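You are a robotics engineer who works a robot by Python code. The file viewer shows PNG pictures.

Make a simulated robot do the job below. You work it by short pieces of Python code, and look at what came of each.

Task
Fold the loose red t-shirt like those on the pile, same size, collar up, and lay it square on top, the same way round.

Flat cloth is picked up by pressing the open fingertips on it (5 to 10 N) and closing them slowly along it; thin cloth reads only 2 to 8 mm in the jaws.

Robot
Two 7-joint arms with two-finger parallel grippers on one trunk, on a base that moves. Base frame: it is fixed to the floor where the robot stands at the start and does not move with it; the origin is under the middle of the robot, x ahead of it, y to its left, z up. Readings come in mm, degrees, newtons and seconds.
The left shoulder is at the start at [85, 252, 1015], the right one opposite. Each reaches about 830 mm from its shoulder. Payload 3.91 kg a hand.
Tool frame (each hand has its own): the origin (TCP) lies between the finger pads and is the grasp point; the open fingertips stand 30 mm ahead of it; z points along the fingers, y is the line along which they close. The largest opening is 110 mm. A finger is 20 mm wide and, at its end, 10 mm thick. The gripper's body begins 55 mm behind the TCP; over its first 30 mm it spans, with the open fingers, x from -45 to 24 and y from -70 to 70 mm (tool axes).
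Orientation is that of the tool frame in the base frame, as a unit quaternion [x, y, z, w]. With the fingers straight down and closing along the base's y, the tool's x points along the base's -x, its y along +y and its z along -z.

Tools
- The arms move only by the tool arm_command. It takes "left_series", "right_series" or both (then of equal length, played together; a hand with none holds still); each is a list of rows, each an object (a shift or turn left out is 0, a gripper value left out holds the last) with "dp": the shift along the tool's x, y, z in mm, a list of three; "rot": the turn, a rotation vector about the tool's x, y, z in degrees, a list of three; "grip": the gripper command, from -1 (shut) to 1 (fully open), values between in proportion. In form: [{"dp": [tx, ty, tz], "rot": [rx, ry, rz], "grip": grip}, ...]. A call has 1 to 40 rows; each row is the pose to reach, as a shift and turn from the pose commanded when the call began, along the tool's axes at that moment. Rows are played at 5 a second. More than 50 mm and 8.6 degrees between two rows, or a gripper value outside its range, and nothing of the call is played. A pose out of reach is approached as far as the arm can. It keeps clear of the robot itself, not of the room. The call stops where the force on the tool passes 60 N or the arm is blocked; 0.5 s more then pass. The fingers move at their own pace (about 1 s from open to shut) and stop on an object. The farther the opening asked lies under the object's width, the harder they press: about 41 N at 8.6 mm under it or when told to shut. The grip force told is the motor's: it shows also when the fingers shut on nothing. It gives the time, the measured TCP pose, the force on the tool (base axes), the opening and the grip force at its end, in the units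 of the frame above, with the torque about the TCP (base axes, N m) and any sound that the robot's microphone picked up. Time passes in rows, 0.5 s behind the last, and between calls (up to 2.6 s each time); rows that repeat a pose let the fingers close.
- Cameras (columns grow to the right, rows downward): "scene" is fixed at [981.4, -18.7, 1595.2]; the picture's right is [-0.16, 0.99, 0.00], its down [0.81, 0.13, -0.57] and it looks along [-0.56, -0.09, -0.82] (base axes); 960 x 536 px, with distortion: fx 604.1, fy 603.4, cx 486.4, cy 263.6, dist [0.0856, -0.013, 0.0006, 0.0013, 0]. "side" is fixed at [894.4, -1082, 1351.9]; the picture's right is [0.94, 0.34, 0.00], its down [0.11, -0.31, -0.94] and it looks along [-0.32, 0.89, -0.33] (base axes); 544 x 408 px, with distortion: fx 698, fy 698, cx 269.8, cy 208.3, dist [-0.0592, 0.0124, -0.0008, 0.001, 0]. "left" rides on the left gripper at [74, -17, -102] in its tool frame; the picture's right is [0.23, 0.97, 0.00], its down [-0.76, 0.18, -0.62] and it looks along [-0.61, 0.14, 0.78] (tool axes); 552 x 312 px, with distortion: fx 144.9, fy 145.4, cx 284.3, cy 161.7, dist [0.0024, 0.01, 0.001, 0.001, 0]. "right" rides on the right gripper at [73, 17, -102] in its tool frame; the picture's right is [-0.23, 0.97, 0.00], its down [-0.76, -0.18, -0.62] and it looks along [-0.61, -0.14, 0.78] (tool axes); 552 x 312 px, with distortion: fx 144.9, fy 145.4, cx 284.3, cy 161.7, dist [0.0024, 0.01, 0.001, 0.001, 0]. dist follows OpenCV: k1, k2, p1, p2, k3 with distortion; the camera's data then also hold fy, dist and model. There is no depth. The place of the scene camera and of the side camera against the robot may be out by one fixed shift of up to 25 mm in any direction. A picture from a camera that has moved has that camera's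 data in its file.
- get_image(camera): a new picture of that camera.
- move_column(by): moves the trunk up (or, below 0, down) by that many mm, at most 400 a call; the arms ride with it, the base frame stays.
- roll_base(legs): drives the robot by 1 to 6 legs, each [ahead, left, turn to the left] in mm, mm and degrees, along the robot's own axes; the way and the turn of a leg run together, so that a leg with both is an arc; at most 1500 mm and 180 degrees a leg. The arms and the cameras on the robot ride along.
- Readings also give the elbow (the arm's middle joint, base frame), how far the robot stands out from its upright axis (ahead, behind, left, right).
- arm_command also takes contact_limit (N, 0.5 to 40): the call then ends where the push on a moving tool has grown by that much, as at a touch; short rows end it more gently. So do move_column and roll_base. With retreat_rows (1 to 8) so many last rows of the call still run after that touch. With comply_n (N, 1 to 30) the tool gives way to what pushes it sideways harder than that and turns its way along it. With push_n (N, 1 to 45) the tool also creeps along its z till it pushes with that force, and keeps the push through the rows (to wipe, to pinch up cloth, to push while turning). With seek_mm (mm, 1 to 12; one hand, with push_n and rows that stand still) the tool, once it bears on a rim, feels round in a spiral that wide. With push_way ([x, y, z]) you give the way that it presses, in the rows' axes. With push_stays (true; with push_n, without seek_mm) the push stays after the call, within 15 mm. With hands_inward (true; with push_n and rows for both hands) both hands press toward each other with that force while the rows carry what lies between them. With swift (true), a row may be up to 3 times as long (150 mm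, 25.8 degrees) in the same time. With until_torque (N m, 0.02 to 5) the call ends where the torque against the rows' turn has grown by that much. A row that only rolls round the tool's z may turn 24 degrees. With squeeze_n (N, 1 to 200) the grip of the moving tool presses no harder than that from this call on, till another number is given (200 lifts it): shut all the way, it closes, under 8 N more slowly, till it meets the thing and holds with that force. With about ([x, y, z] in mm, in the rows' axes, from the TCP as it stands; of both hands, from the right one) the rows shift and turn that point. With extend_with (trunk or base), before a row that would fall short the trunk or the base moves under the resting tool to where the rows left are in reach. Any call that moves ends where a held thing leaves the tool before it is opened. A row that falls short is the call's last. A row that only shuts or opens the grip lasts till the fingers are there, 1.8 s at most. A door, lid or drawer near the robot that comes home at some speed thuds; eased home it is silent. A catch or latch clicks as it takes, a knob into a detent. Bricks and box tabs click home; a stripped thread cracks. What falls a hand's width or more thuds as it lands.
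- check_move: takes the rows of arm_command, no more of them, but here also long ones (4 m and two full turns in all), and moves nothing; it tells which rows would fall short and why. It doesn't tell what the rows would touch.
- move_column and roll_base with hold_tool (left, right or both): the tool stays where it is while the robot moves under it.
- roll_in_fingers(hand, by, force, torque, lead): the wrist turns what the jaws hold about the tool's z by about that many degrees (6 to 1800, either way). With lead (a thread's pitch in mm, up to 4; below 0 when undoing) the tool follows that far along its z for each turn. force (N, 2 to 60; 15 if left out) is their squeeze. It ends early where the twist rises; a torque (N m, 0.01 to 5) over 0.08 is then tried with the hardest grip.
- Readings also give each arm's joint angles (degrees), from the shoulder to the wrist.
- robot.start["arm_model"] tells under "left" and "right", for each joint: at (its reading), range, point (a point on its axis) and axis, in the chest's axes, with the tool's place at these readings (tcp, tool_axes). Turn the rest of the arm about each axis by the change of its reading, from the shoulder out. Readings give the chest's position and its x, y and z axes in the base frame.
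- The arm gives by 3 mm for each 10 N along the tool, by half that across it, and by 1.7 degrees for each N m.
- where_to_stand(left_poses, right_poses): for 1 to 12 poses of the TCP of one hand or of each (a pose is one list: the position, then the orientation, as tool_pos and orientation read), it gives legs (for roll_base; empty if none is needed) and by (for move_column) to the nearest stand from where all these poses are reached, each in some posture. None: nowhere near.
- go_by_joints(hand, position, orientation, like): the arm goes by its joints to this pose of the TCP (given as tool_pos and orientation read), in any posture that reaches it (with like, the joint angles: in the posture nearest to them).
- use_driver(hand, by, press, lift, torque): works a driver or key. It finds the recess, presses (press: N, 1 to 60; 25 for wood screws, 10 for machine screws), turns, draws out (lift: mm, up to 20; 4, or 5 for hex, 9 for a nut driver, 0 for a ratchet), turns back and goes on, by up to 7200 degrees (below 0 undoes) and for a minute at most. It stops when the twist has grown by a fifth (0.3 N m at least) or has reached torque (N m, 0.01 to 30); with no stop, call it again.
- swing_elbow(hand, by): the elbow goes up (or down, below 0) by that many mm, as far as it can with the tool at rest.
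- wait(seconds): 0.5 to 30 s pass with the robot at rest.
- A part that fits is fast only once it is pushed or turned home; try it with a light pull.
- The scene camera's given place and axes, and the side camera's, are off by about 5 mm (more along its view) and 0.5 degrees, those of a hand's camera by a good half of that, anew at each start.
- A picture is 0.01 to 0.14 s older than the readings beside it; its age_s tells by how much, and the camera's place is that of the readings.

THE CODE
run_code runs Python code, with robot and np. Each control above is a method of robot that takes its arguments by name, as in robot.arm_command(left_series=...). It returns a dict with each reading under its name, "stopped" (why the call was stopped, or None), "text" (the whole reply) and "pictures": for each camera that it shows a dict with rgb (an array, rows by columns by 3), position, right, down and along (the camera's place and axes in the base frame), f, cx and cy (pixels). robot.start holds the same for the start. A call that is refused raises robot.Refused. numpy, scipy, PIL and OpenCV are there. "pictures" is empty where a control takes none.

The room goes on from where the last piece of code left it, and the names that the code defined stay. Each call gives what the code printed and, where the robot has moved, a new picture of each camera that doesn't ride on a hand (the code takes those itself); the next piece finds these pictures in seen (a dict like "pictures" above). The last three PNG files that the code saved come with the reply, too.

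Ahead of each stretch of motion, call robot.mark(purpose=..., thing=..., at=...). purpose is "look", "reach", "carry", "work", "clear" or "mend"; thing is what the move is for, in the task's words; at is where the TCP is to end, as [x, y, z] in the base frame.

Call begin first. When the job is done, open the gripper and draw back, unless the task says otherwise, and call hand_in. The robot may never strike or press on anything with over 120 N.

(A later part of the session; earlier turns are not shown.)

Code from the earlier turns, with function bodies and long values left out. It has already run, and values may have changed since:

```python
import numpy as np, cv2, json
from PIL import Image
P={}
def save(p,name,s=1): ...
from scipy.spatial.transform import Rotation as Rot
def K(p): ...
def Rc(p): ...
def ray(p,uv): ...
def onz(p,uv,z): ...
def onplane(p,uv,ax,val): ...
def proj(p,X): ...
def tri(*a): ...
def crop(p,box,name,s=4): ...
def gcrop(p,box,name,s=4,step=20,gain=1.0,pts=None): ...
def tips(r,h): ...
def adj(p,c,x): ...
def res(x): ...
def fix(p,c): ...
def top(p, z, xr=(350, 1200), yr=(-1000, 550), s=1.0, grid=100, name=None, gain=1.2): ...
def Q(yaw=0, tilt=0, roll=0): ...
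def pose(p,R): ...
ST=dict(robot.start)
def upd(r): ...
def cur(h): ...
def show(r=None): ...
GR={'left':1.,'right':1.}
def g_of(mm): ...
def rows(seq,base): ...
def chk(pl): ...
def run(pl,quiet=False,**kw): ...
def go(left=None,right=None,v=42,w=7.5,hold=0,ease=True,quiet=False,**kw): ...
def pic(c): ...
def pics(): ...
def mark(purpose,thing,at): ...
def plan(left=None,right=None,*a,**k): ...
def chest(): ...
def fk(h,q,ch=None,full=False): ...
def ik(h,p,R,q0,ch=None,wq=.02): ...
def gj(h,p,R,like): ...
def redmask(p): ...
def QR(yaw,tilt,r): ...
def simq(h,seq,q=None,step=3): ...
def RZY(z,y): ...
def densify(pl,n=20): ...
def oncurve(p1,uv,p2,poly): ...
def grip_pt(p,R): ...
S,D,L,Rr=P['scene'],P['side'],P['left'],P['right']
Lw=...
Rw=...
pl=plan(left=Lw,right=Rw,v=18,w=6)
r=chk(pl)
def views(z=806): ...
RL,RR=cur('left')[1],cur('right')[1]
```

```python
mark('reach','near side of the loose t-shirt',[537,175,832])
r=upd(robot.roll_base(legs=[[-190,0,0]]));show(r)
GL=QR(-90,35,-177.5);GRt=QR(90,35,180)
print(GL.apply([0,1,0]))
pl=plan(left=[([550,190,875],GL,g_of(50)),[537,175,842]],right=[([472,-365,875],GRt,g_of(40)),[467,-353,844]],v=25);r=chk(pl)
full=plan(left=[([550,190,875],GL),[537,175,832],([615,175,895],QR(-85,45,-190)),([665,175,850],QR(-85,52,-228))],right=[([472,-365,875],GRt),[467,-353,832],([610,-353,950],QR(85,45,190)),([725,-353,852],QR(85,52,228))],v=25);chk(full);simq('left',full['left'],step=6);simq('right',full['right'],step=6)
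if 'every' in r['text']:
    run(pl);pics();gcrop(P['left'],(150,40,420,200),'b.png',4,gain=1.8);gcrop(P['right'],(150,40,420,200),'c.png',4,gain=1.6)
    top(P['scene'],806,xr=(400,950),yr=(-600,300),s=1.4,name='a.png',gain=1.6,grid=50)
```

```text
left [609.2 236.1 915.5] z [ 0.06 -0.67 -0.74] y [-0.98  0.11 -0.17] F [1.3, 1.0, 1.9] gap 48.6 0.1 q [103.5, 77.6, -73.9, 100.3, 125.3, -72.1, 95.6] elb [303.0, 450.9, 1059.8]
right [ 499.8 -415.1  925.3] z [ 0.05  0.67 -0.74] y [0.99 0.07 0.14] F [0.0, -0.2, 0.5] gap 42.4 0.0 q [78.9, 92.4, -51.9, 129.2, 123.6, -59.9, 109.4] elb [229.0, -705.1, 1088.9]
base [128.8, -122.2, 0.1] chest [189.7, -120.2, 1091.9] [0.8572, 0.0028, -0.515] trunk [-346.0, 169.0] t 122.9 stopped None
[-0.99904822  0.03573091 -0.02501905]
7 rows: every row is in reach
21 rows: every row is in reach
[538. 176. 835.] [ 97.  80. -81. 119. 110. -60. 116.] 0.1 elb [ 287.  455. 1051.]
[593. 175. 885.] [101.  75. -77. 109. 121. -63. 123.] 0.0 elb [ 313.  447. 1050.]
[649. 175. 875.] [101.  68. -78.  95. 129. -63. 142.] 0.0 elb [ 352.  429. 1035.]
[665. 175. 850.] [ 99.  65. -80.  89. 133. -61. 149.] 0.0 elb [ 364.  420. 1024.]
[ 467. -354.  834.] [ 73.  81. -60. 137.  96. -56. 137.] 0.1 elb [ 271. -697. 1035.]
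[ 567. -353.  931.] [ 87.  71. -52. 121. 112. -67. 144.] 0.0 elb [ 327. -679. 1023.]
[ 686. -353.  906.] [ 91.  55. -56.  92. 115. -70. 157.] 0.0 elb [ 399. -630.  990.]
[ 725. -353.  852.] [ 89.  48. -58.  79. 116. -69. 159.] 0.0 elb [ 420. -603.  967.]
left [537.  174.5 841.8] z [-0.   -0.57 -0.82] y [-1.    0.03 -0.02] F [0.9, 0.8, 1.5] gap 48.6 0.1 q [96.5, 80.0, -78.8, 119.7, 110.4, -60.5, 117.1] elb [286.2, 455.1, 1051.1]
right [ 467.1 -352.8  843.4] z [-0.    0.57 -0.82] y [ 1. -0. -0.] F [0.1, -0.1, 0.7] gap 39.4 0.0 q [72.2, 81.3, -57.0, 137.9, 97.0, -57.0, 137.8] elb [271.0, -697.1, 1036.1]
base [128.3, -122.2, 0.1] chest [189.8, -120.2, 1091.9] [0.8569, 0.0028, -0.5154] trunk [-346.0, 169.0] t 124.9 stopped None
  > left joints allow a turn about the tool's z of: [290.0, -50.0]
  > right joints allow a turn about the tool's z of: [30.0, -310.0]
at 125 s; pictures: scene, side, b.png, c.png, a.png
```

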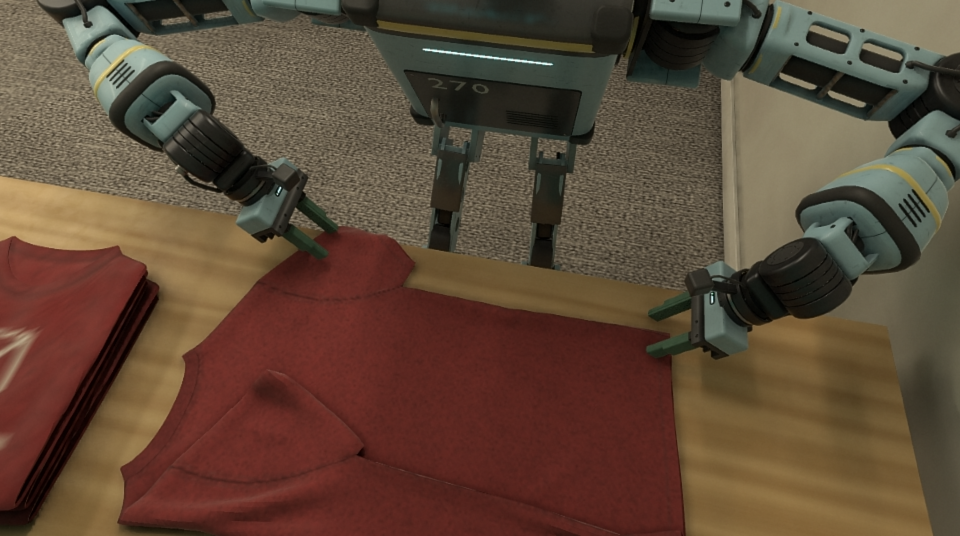

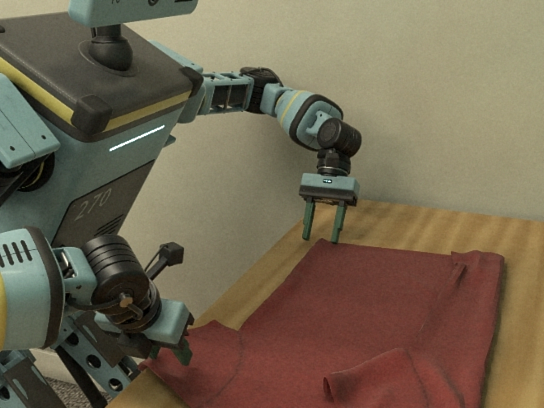

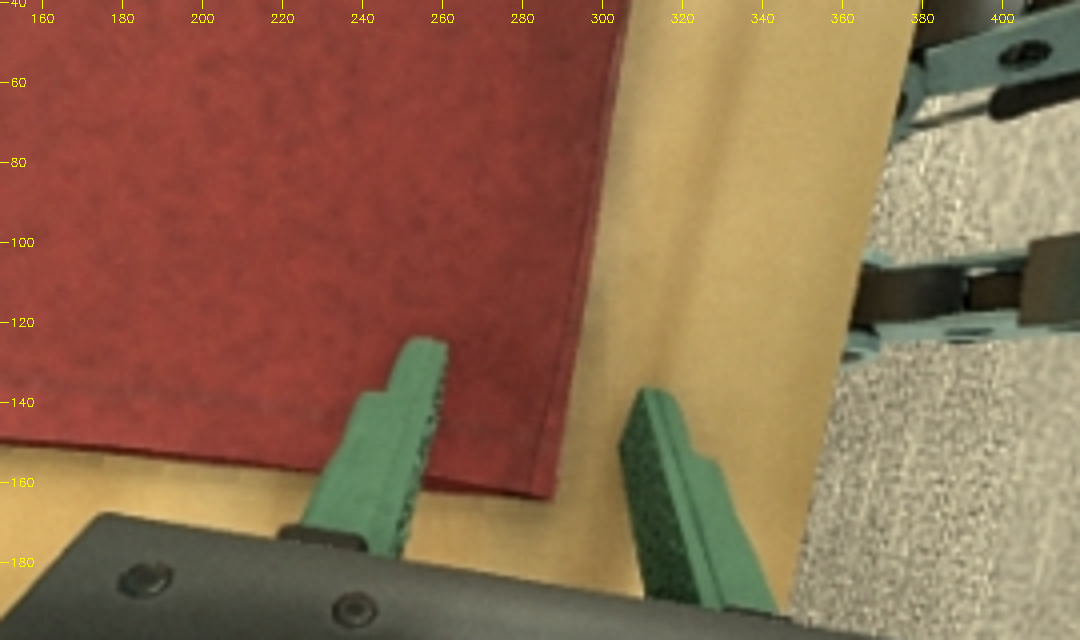

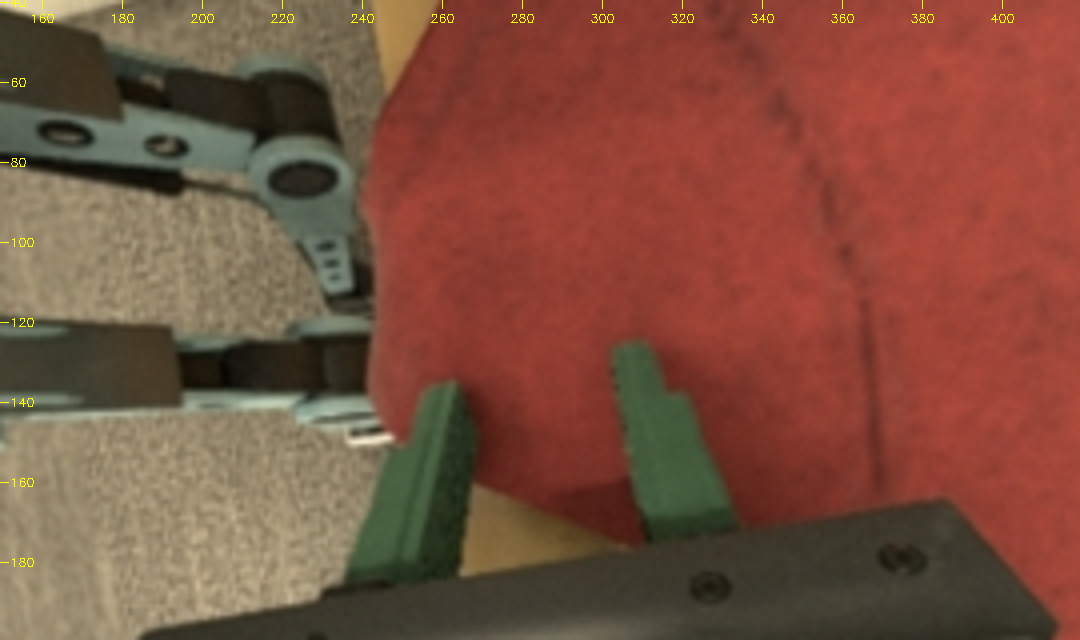

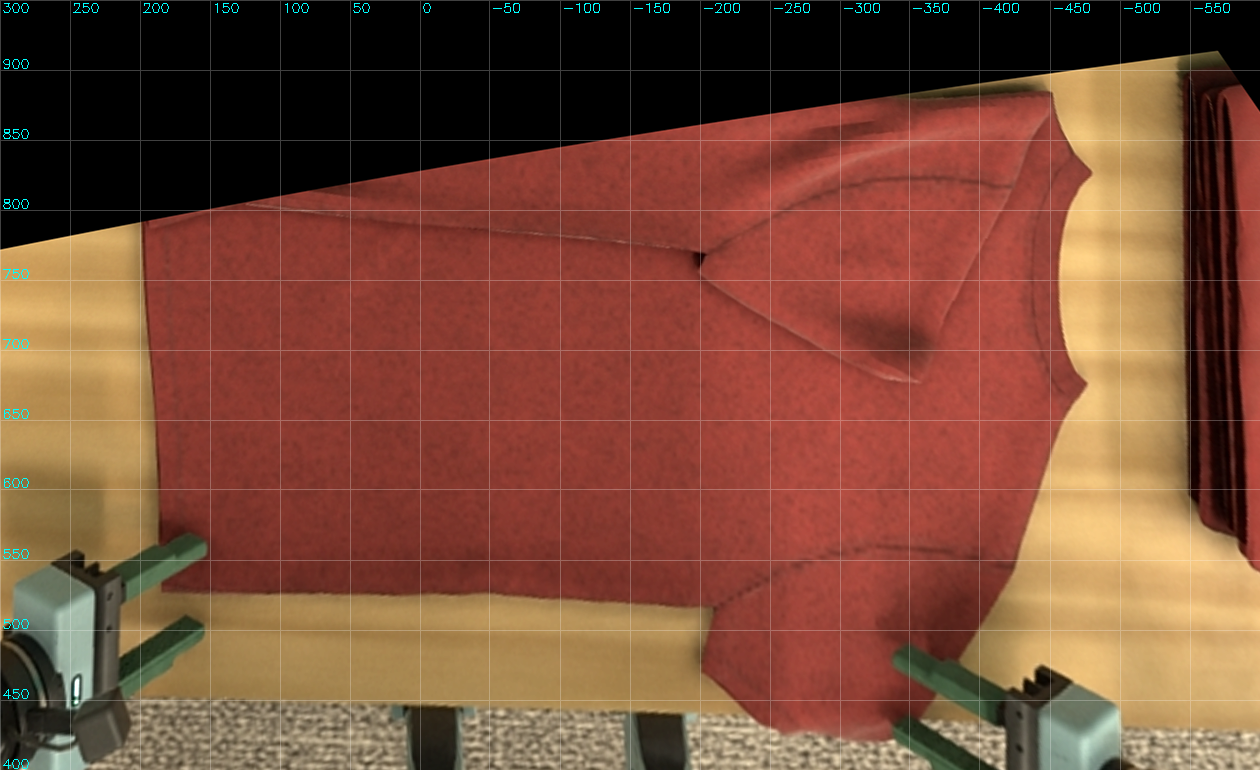

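```python
def still(h,n): return [dict(dp=[0,0,0],rot=[0,0,0],grip=GR[h]) for _ in range(n)]
pw=[float(v) for v in cur('left')[1].inv().apply([0,0,-1])];print(pw,cur('right')[1].inv().apply([0,0,-1]))
pw[1]=0.
r=upd(robot.arm_command(left_series=still('left',6),right_series=still('right',6),push_n=7,push_way=pw));show(r)
```

```text
[-0.573116070454657, 0.021351351621816006, 0.8191960019253844] [-0.57354783  0.00220049  0.81916912]
left [536.8 174.8 835.8] z [-0.   -0.58 -0.82] y [-1.    0.03 -0.02] F [0.8, 0.7, 3.2] gap 48.6 0.1 q [95.8, 79.9, -79.1, 119.4, 110.1, -59.8, 116.5] elb [286.9, 455.2, 1050.0]
right [ 467.3 -353.   831.6] z [-0.    0.57 -0.82] y [ 1. -0. -0.] F [0.2, -0.2, 1.7] gap 39.3 0.0 q [70.9, 80.7, -57.8, 137.1, 95.5, -55.8, 137.0] elb [272.1, -696.0, 1031.1]
base [128.3, -122.2, 0.1] chest [189.7, -120.3, 1091.9] [0.857, 0.0028, -0.5153] trunk [-346.0, 169.0] t 126.5 stopped None
  > left joints allow a turn about the tool's z of: [290.0, -50.0]
  > right joints allow a turn about the tool's z of: [30.0, -310.0]
at 127 s; pictures: scene, side
```

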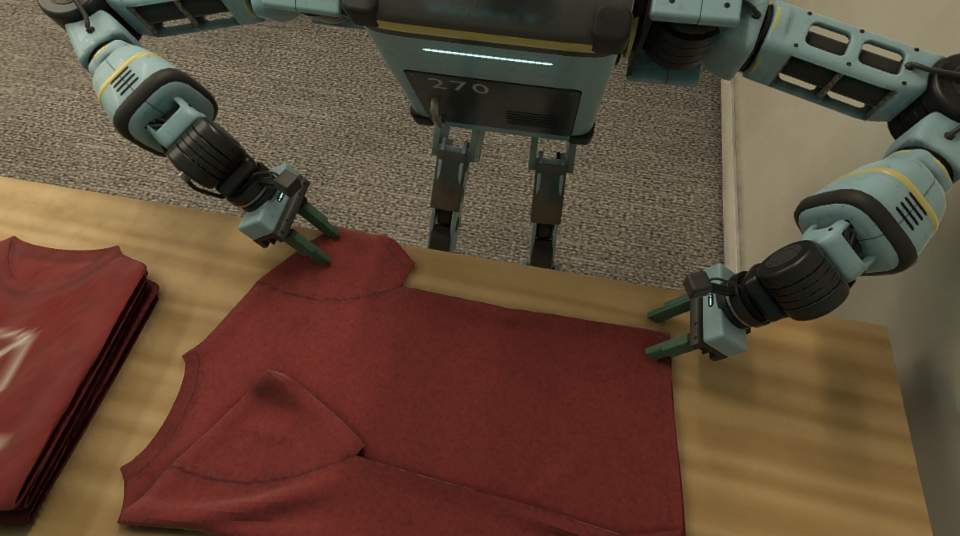

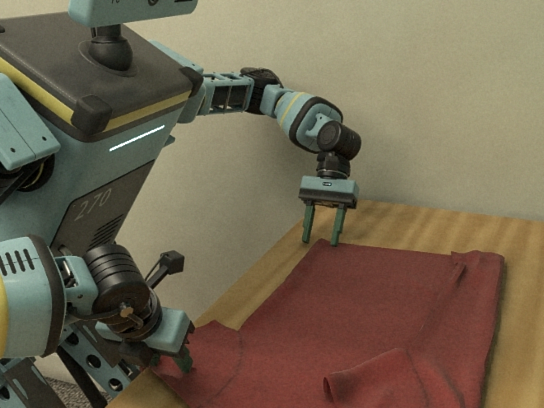

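```python
def pinch_rows(h,dirv,n0=3,n=8,keep=1.0,n1=3):
    p,R=cur(h);g0=ST[h+'_finger_gap'];out=[]
    for i in range(n0+n+n1):
        f=np.clip((i-n0+1)/n,0,1);gap=g0*(1-f)
        sh=np.array(dirv,float)*keep*min(g0-gap,g0-4)/2
        out.append(dict(dp=[float(v) for v in R.inv().apply(sh)],rot=[0,0,0],grip=GR[h] if f==0 else g_of(gap)))
    return out
mark('reach','near side of the loose t-shirt',[559,175,835])
r=upd(robot.arm_command(left_series=pinch_rows('left',[1,0,0]),right_series=pinch_rows('right',[1,0,0],keep=.9),push_n=7,push_way=pw));GR['left']=GR['right']=-1.;show(r)
pics();gcrop(P['left'],(150,40,420,200),'b.png',4,gain=1.8);gcrop(P['right'],(150,40,420,200),'c.png',4,gain=1.6)
top(P['scene'],806,xr=(400,950),yr=(-600,300),s=1.4,name='a.png',gain=1.6,grid=50);
```

```text
left [558.5 174.9 836. ] z [-0.   -0.57 -0.82] y [-1.    0.04 -0.02] F [-0.5, 0.8, 6.5] gap 3.1 39.0 q [96.3, 76.5, -78.2, 115.0, 110.5, -61.8, 116.0] elb [304.1, 449.0, 1043.0]
right [ 482.1 -353.1  831.1] z [-0.    0.58 -0.82] y [ 1.  0. -0.] F [-1.5, -0.3, 7.2] gap 2.0 40.5 q [71.6, 78.4, -57.2, 134.2, 96.3, -57.4, 135.8] elb [281.1, -693.1, 1023.0]
base [128.3, -122.2, 0.1] chest [189.2, -120.0, 1092.0] [0.8573, 0.0028, -0.5148] trunk [-346.0, 169.0] t 130.3 stopped None
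  > left joints allow a turn about the tool's z of: [290.0, -50.0]
  > right joints allow a turn about the tool's z of: [30.0, -300.0]
at 130 s; pictures: scene, side, b.png, c.png, a.png
```

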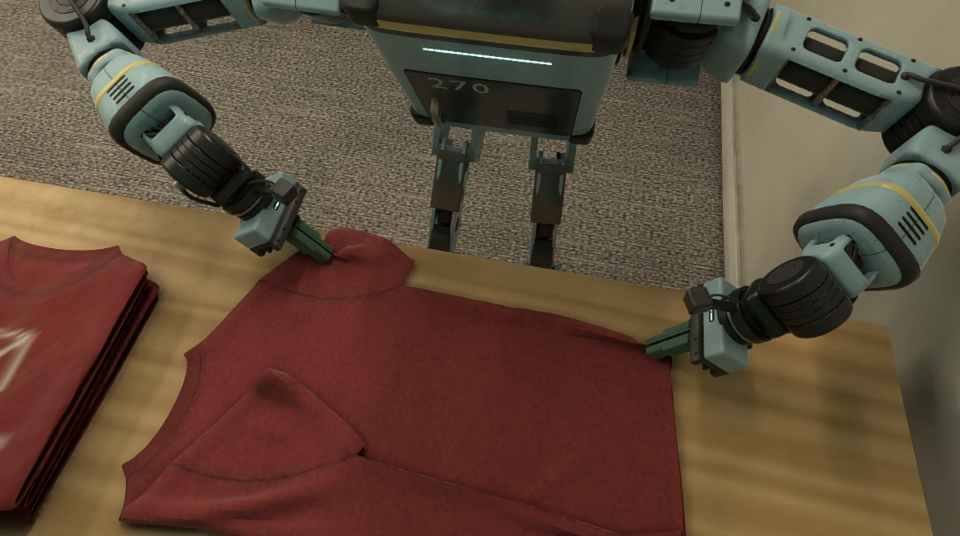

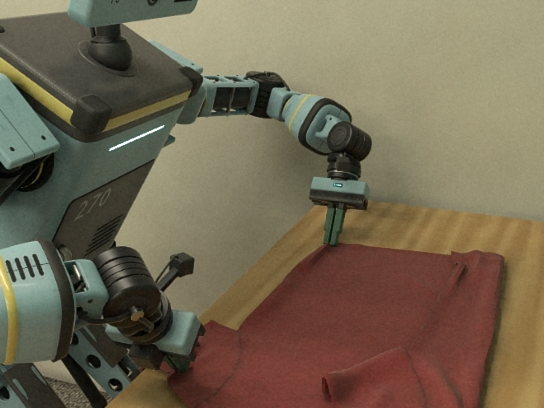

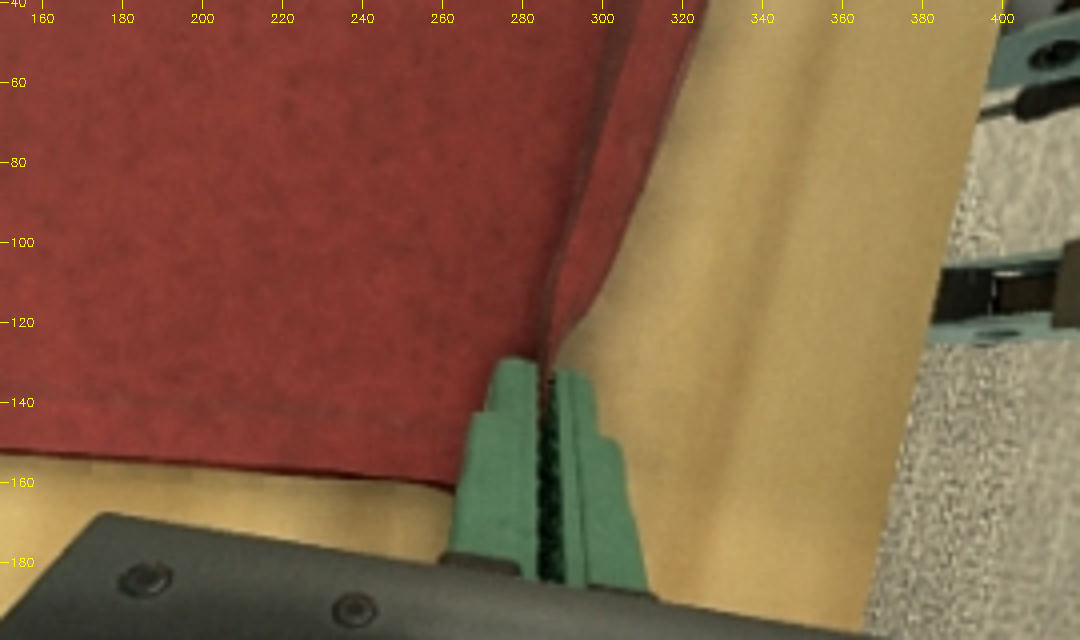

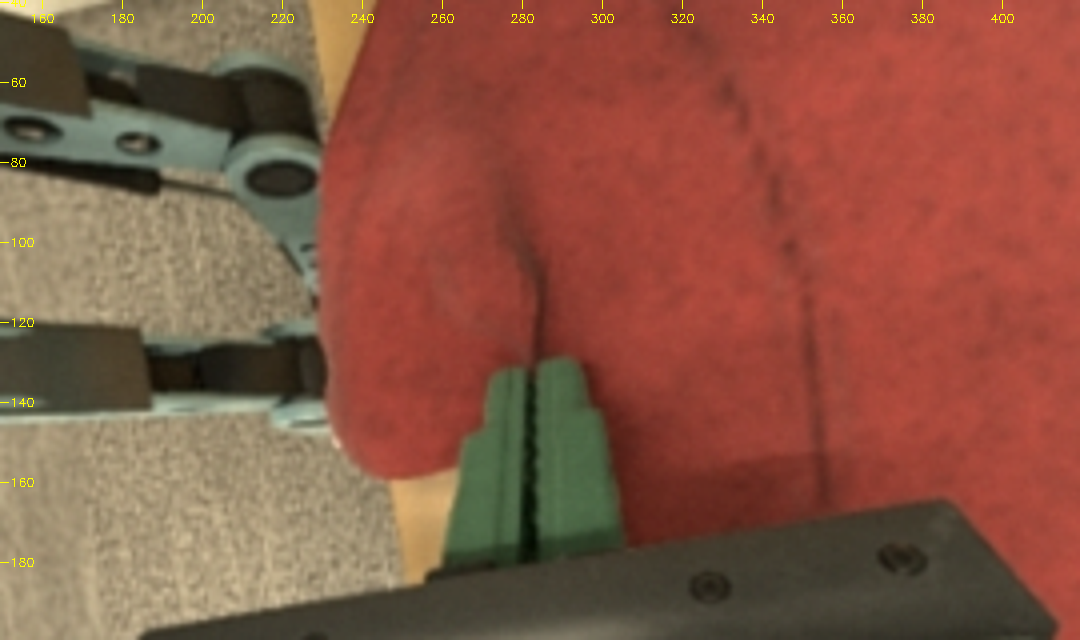

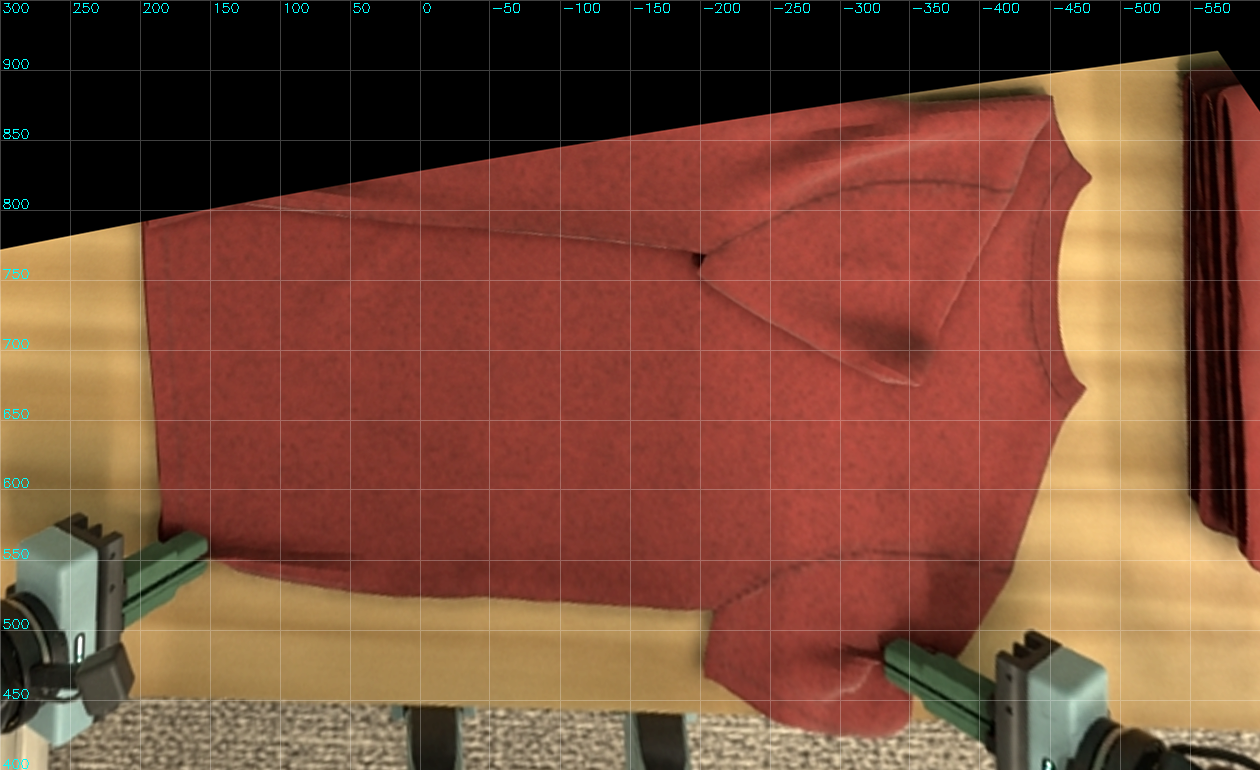

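```python
TIP=np.array([-8,0,28.])
def at_tip(p,R): return np.array(p,float)-R.apply(TIP)
def lean(R,a,roll=0): return Rot.from_euler('y',a,degrees=True)*R*Rot.from_euler('z',roll,degrees=True)
GL0,GR0=cur('left')[1],cur('right')[1]
print(cur('left')[0]+GL0.apply(TIP),cur('right')[0]+GR0.apply(TIP))
def W(p,R): return (at_tip(p,R),R)
Lw=[W([568,166,832],lean(GL0,4,-3)),W([603,166,850],lean(GL0,14,-12)),W([640,167,842],lean(GL0,24,-20)),W([656,167,826],lean(GL0,28,-24))]
Rw=[W([508,-344,862],lean(GR0,3,3)),W([600,-344,905],lean(GR0,10,10)),W([680,-344,875],lean(GR0,16,18)),W([718,-344,828],lean(GR0,18,22))]
pl=plan(left=Lw,right=Rw,v=20,w=6);r=chk(pl);simq('left',pl['left'],step=6);simq('right',pl['right'],step=6)
if 'every' in r['text']:
    mark('work','near side of the loose t-shirt',Rw[-1][0])
    run(pl);views()
```

```text
[558.71494448 165.3530079  808.48984295] [ 482.05639307 -343.44567124  803.62652125]
19 rows: every row is in reach
[579. 176. 866.] [101.  71. -77. 108. 116. -73. 125.] 0.0 elb [ 333.  439. 1043.]
[629. 176. 874.] [106.  59. -79.  88. 121. -86. 135.] 0.0 elb [ 394.  404. 1037.]
[670. 177. 851.] [107.  48. -82.  67. 124. -95. 139.] 0.0 elb [ 445.  358. 1025.]
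[671. 177. 849.] [107.  47. -82.  66. 124. -96. 139.] 0.0 elb [ 447.  356. 1024.]
[ 532. -354.  907.] [ 85.  70. -53. 124. 109. -75. 145.] 0.0 elb [ 328. -677. 1017.]
[ 643. -354.  924.] [ 97.  52. -57.  95. 111. -90. 149.] 0.1 elb [ 419. -619. 1005.]
[ 726. -354.  859.] [100.  37. -62.  62. 107. -95. 142.] 0.1 elb [ 477. -548.  992.]
[ 729. -354.  853.] [100.  36. -62.  60. 107. -95. 141.] 0.0 elb [ 479. -543.  991.]
left [672.3 176.5 846. ] z [-0.38 -0.57 -0.72] y [-0.72 -0.3   0.62] F [-0.8, 1.3, 1.5] gap 3.0 38.3 q [104.9, 46.8, -79.5, 66.1, 122.6, -96.3, 139.4] elb [447.0, 355.2, 1019.0]
right [ 730.4 -354.4  850.7] z [-0.25  0.58 -0.78] y [ 0.82 -0.31 -0.49] F [-0.5, 0.0, 1.0] gap 1.9 41.3 q [98.3, 35.1, -59.8, 60.4, 104.8, -96.1, 141.3] elb [479.1, -540.9, 985.9]
base [128.3, -122.2, 0.1] chest [190.0, -120.2, 1092.8] [0.8573, 0.0028, -0.5147] trunk [-346.0, 169.0] t 134.8 stopped None
  > left joints allow a turn about the tool's z of: [310.0, -40.0]
  > right joints allow a turn about the tool's z of: [30.0, -310.0]
at 135 s; pictures: scene, side, a.png, b.png, c.png
```

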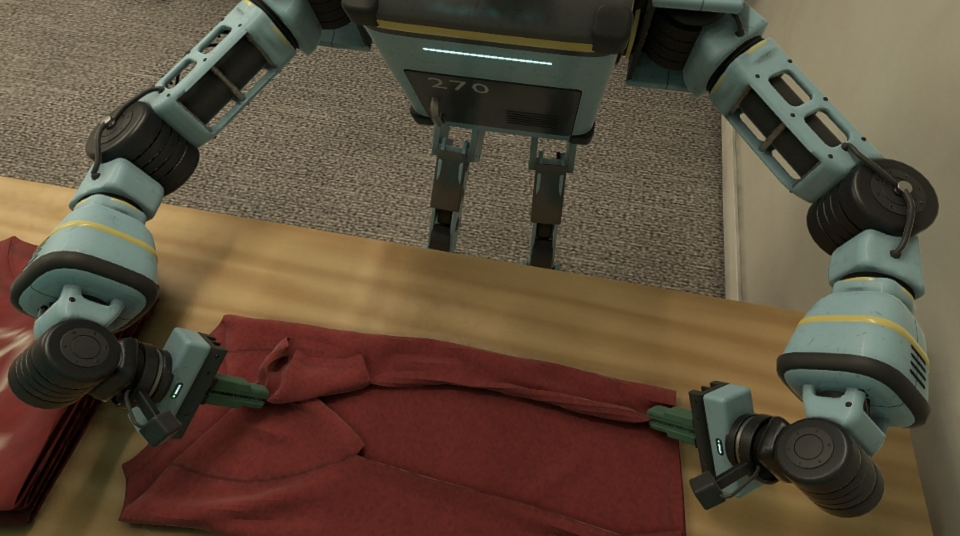

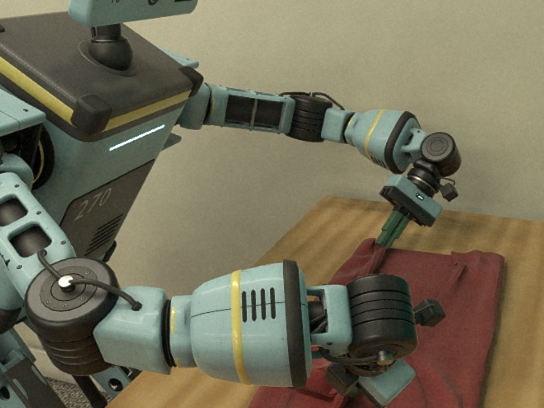

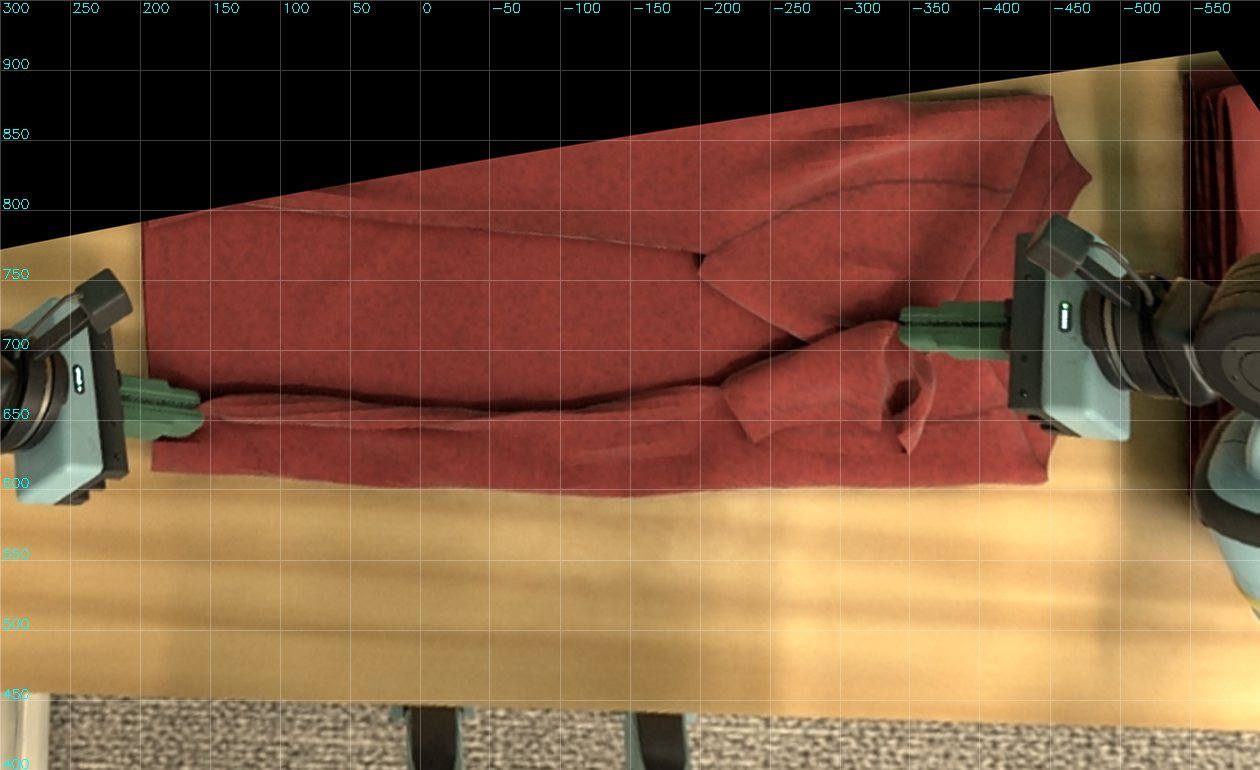

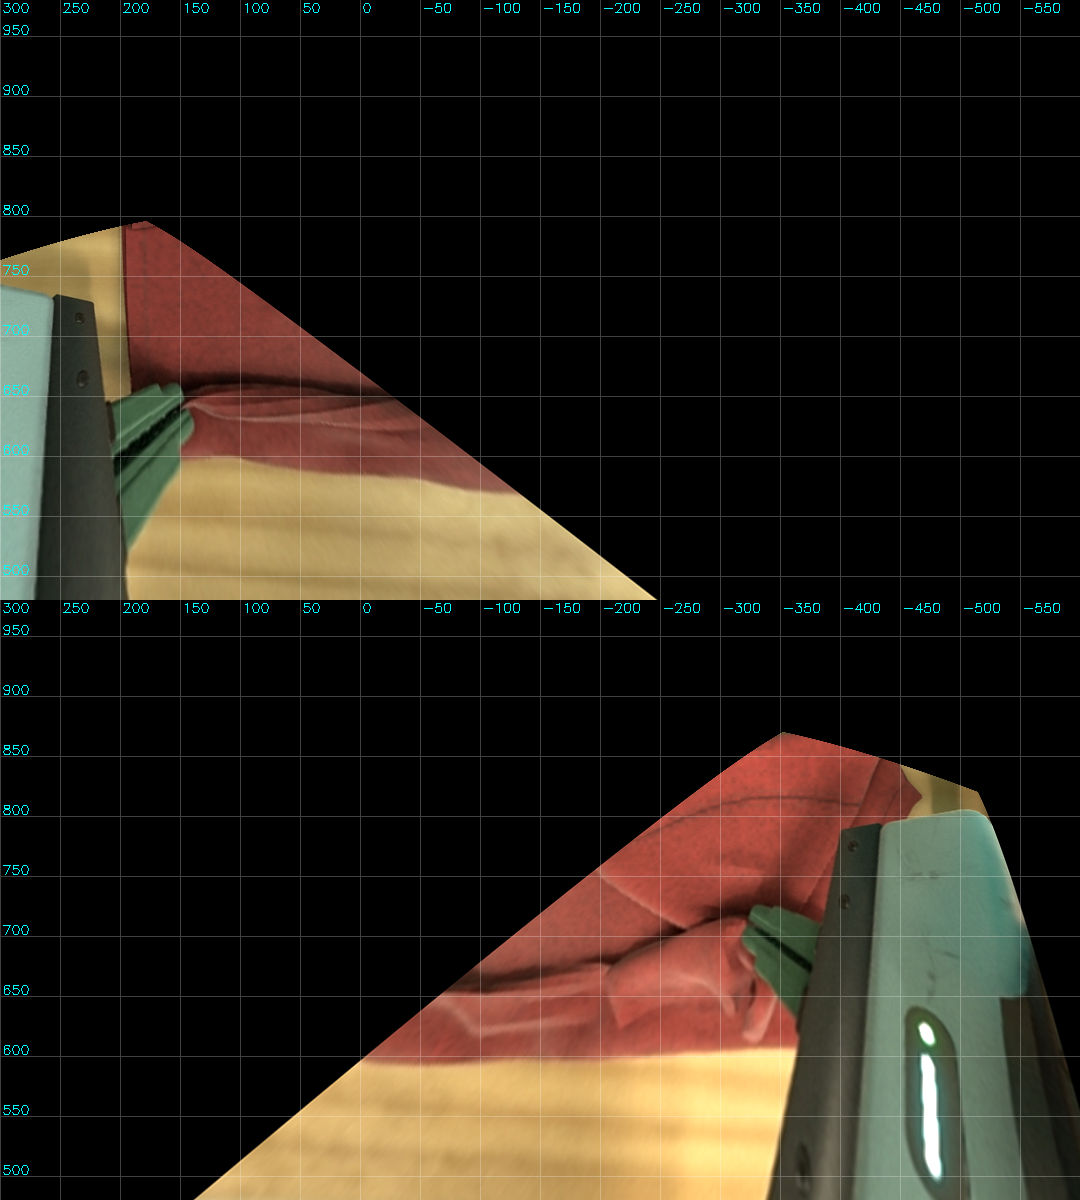

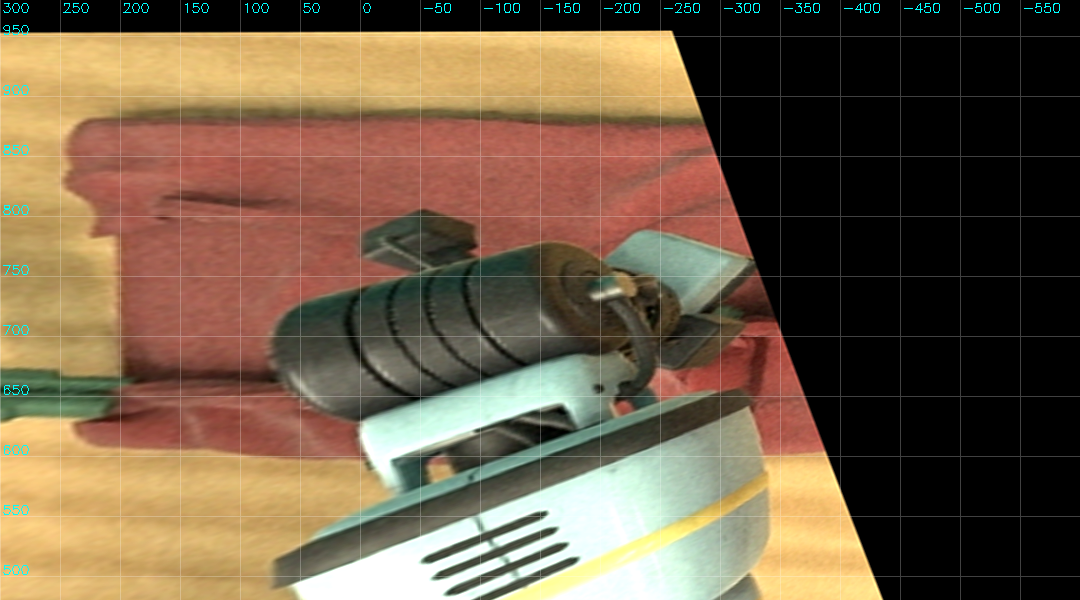

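```python
pics();show()
gcrop(P['scene'],(180,280,460,480),'a.png',5,gain=1.8)
gcrop(P['scene'],(420,300,720,480),'b.png',5,gain=1.8)
Image.fromarray(np.vstack([np.array(Image.fromarray(np.clip(P[c]['rgb'][:200,130:450]*1.7,0,255).astype(np.uint8)).resize((960,600),Image.BICUBIC)) for c in('left','right')])).save('c.png')
```

```text
left [672.3 176.5 846. ] z [-0.38 -0.57 -0.72] y [-0.72 -0.3   0.62] F [-0.8, 1.3, 1.5] gap 3.0 38.3 q [104.9, 46.8, -79.5, 66.1, 122.6, -96.3, 139.4] elb [447.0, 355.2, 1019.0]
right [ 730.4 -354.4  850.7] z [-0.25  0.58 -0.78] y [ 0.82 -0.31 -0.49] F [-0.5, 0.0, 1.0] gap 1.9 41.3 q [98.3, 35.1, -59.8, 60.4, 104.8, -96.1, 141.3] elb [479.1, -540.9, 985.9]
base [128.3, -122.2, 0.1] chest [190.0, -120.2, 1092.8] [0.8573, 0.0028, -0.5147] trunk [-346.0, 169.0] t 134.8 stopped None
at 135 s; pictures: a.png, b.png, c.png
```

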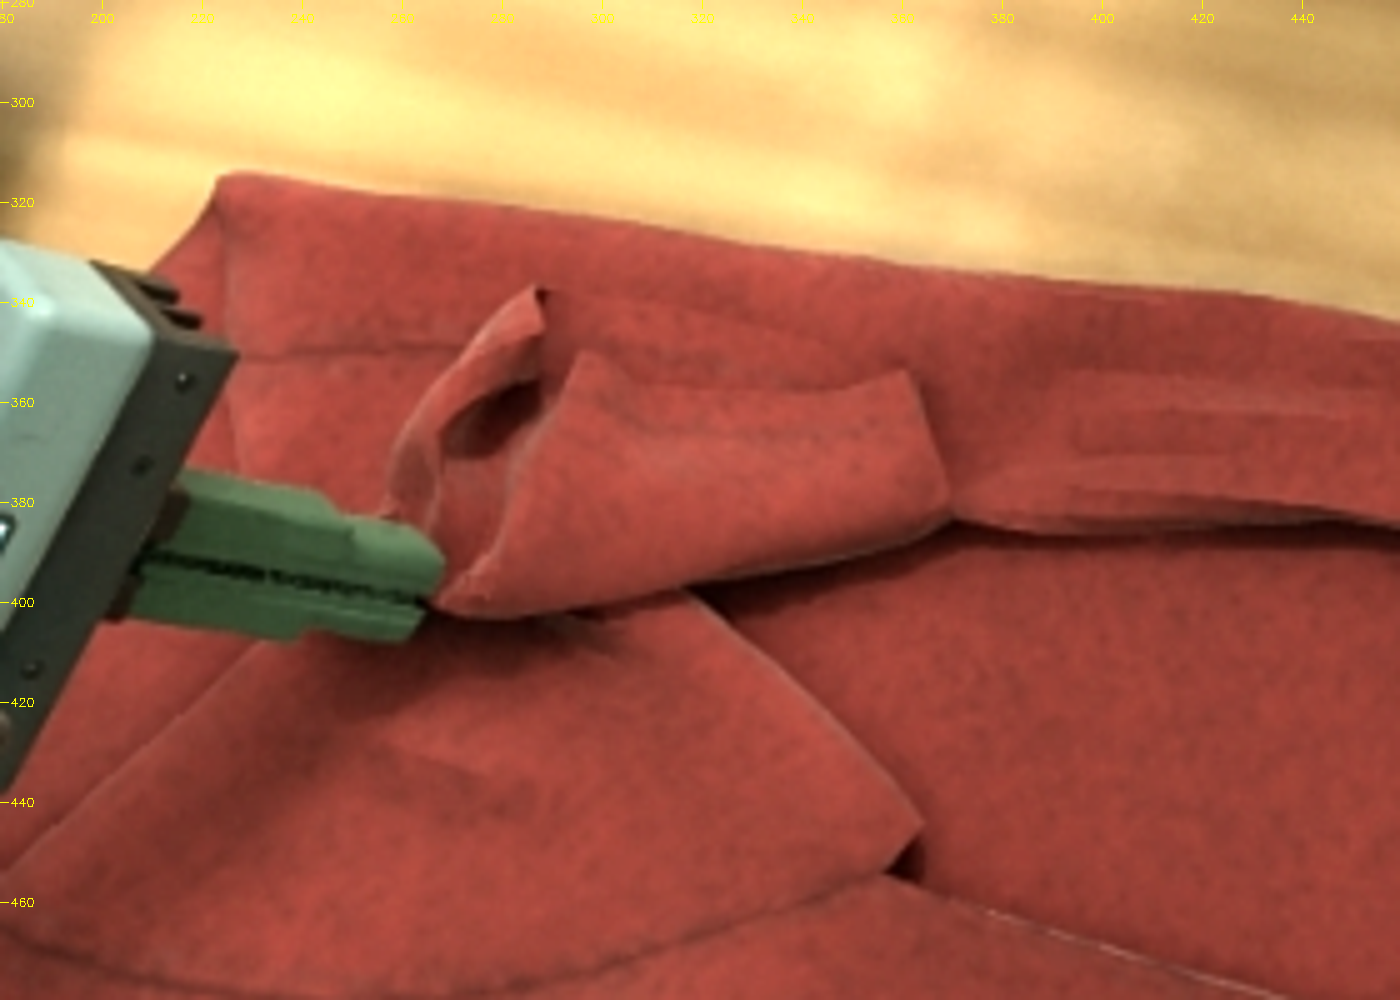

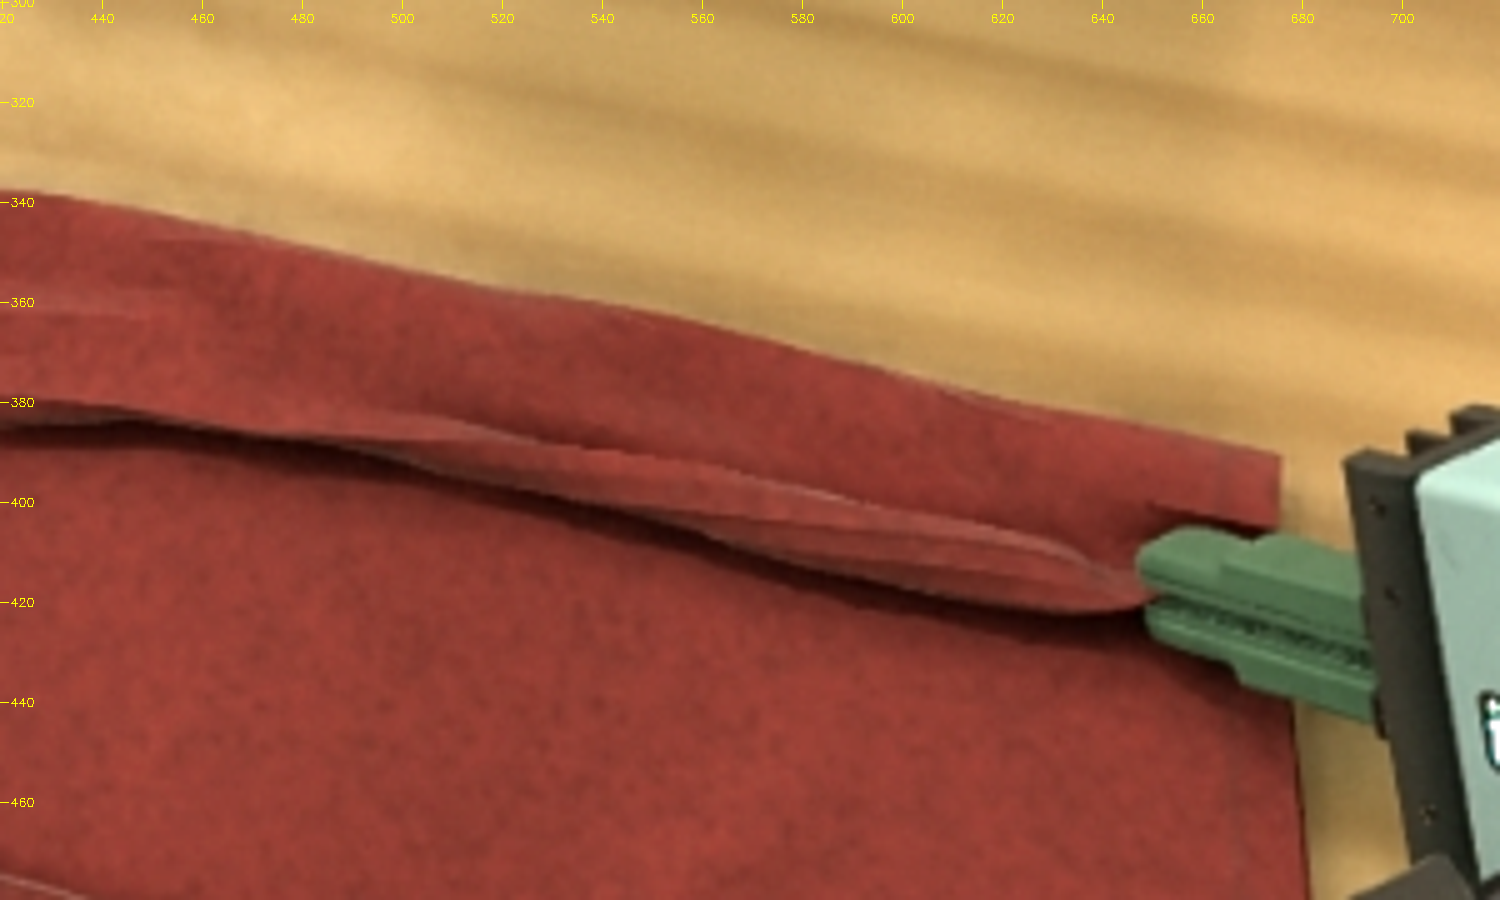

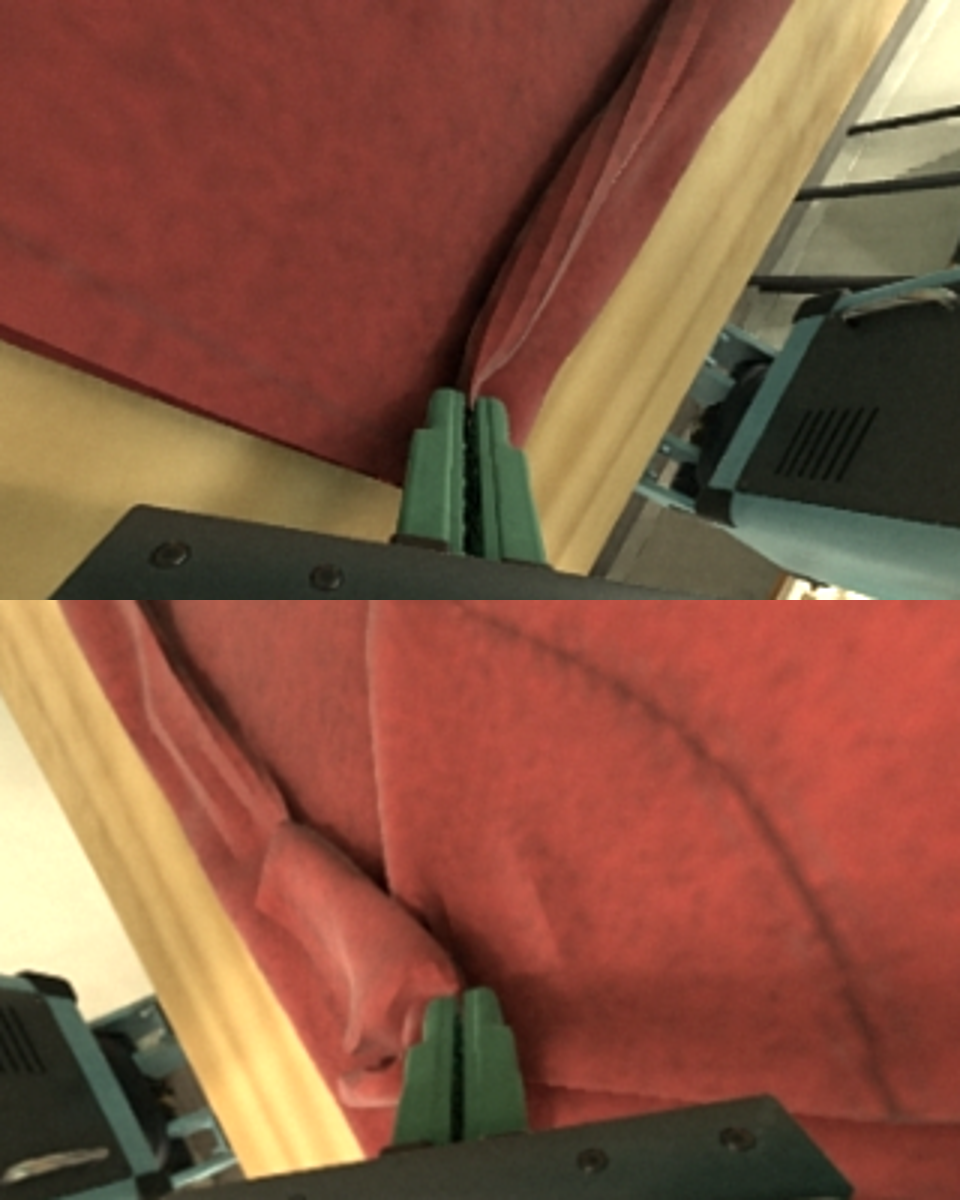

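```python
pL,RL=cur('left');pR,RR=cur('right')
mark('work','near side of the loose t-shirt',pR+[22,0,-2])
go(left=[pL+[12,1,-2]],right=[pR+[22,-2,-2]],v=8,quiet=True)
pic('scene');a=top(P['scene'],810,xr=(550,900),yr=(-520,250),s=1.6,gain=1.6,grid=50)
mark('clear','loose red t-shirt',[735,-400,915])
go(left=[(None,None,g_of(20))],right=[(None,None,g_of(20))],hold=1,quiet=True)
pL,RL=cur('left');pR,RR=cur('right')
go(left=[(pL+[14,24,16],RL,g_of(24)),([690,235,915],QR(-90,35,-180),g_of(50))],right=[(pR+[8,-24,22],RR,g_of(24)),([735,-405,920],QR(90,35,180),g_of(45))],v=[14,28])
pics();b=top(P['scene'],810,xr=(550,900),yr=(-520,250),s=1.6,gain=1.6,grid=50);Image.fromarray(np.vstack([a,b])).save('a.png')
gcrop(P['scene'],(180,280,460,480),'b.png',4,gain=1.8)
Image.fromarray(np.vstack([np.array(Image.fromarray(np.clip(P[c]['rgb'][:200,130:450]*1.7,0,255).astype(np.uint8)).resize((960,600),Image.BICUBIC)) for c in('left','right')])).save('c.png')
```

```text
left [689.6 235.3 914.1] z [ 0.   -0.57 -0.82] y [-1. -0. -0.] F [0.9, 0.8, 1.4] gap 48.4 0.0 q [108.6, 61.2, -73.6, 80.5, 116.4, -83.4, 107.3] elb [389.1, 410.2, 1050.1]
right [ 734.5 -405.   920.3] z [-0.    0.57 -0.82] y [ 1.  0. -0.] F [0.2, -0.1, 0.3] gap 44.9 0.2 q [100.1, 46.6, -55.0, 74.7, 102.7, -90.2, 115.6] elb [445.1, -596.2, 1010.0]
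base [128.3, -122.2, 0.1] chest [190.1, -120.1, 1091.9] [0.8568, 0.0028, -0.5156] trunk [-346.0, 169.0] t 140.5 stopped None
  > left joints allow a turn about the tool's z of: [280.0, -70.0]
  > right joints allow a turn about the tool's z of: [60.0, -280.0]
at 140 s; pictures: scene, side, a.png, b.png, c.png
```

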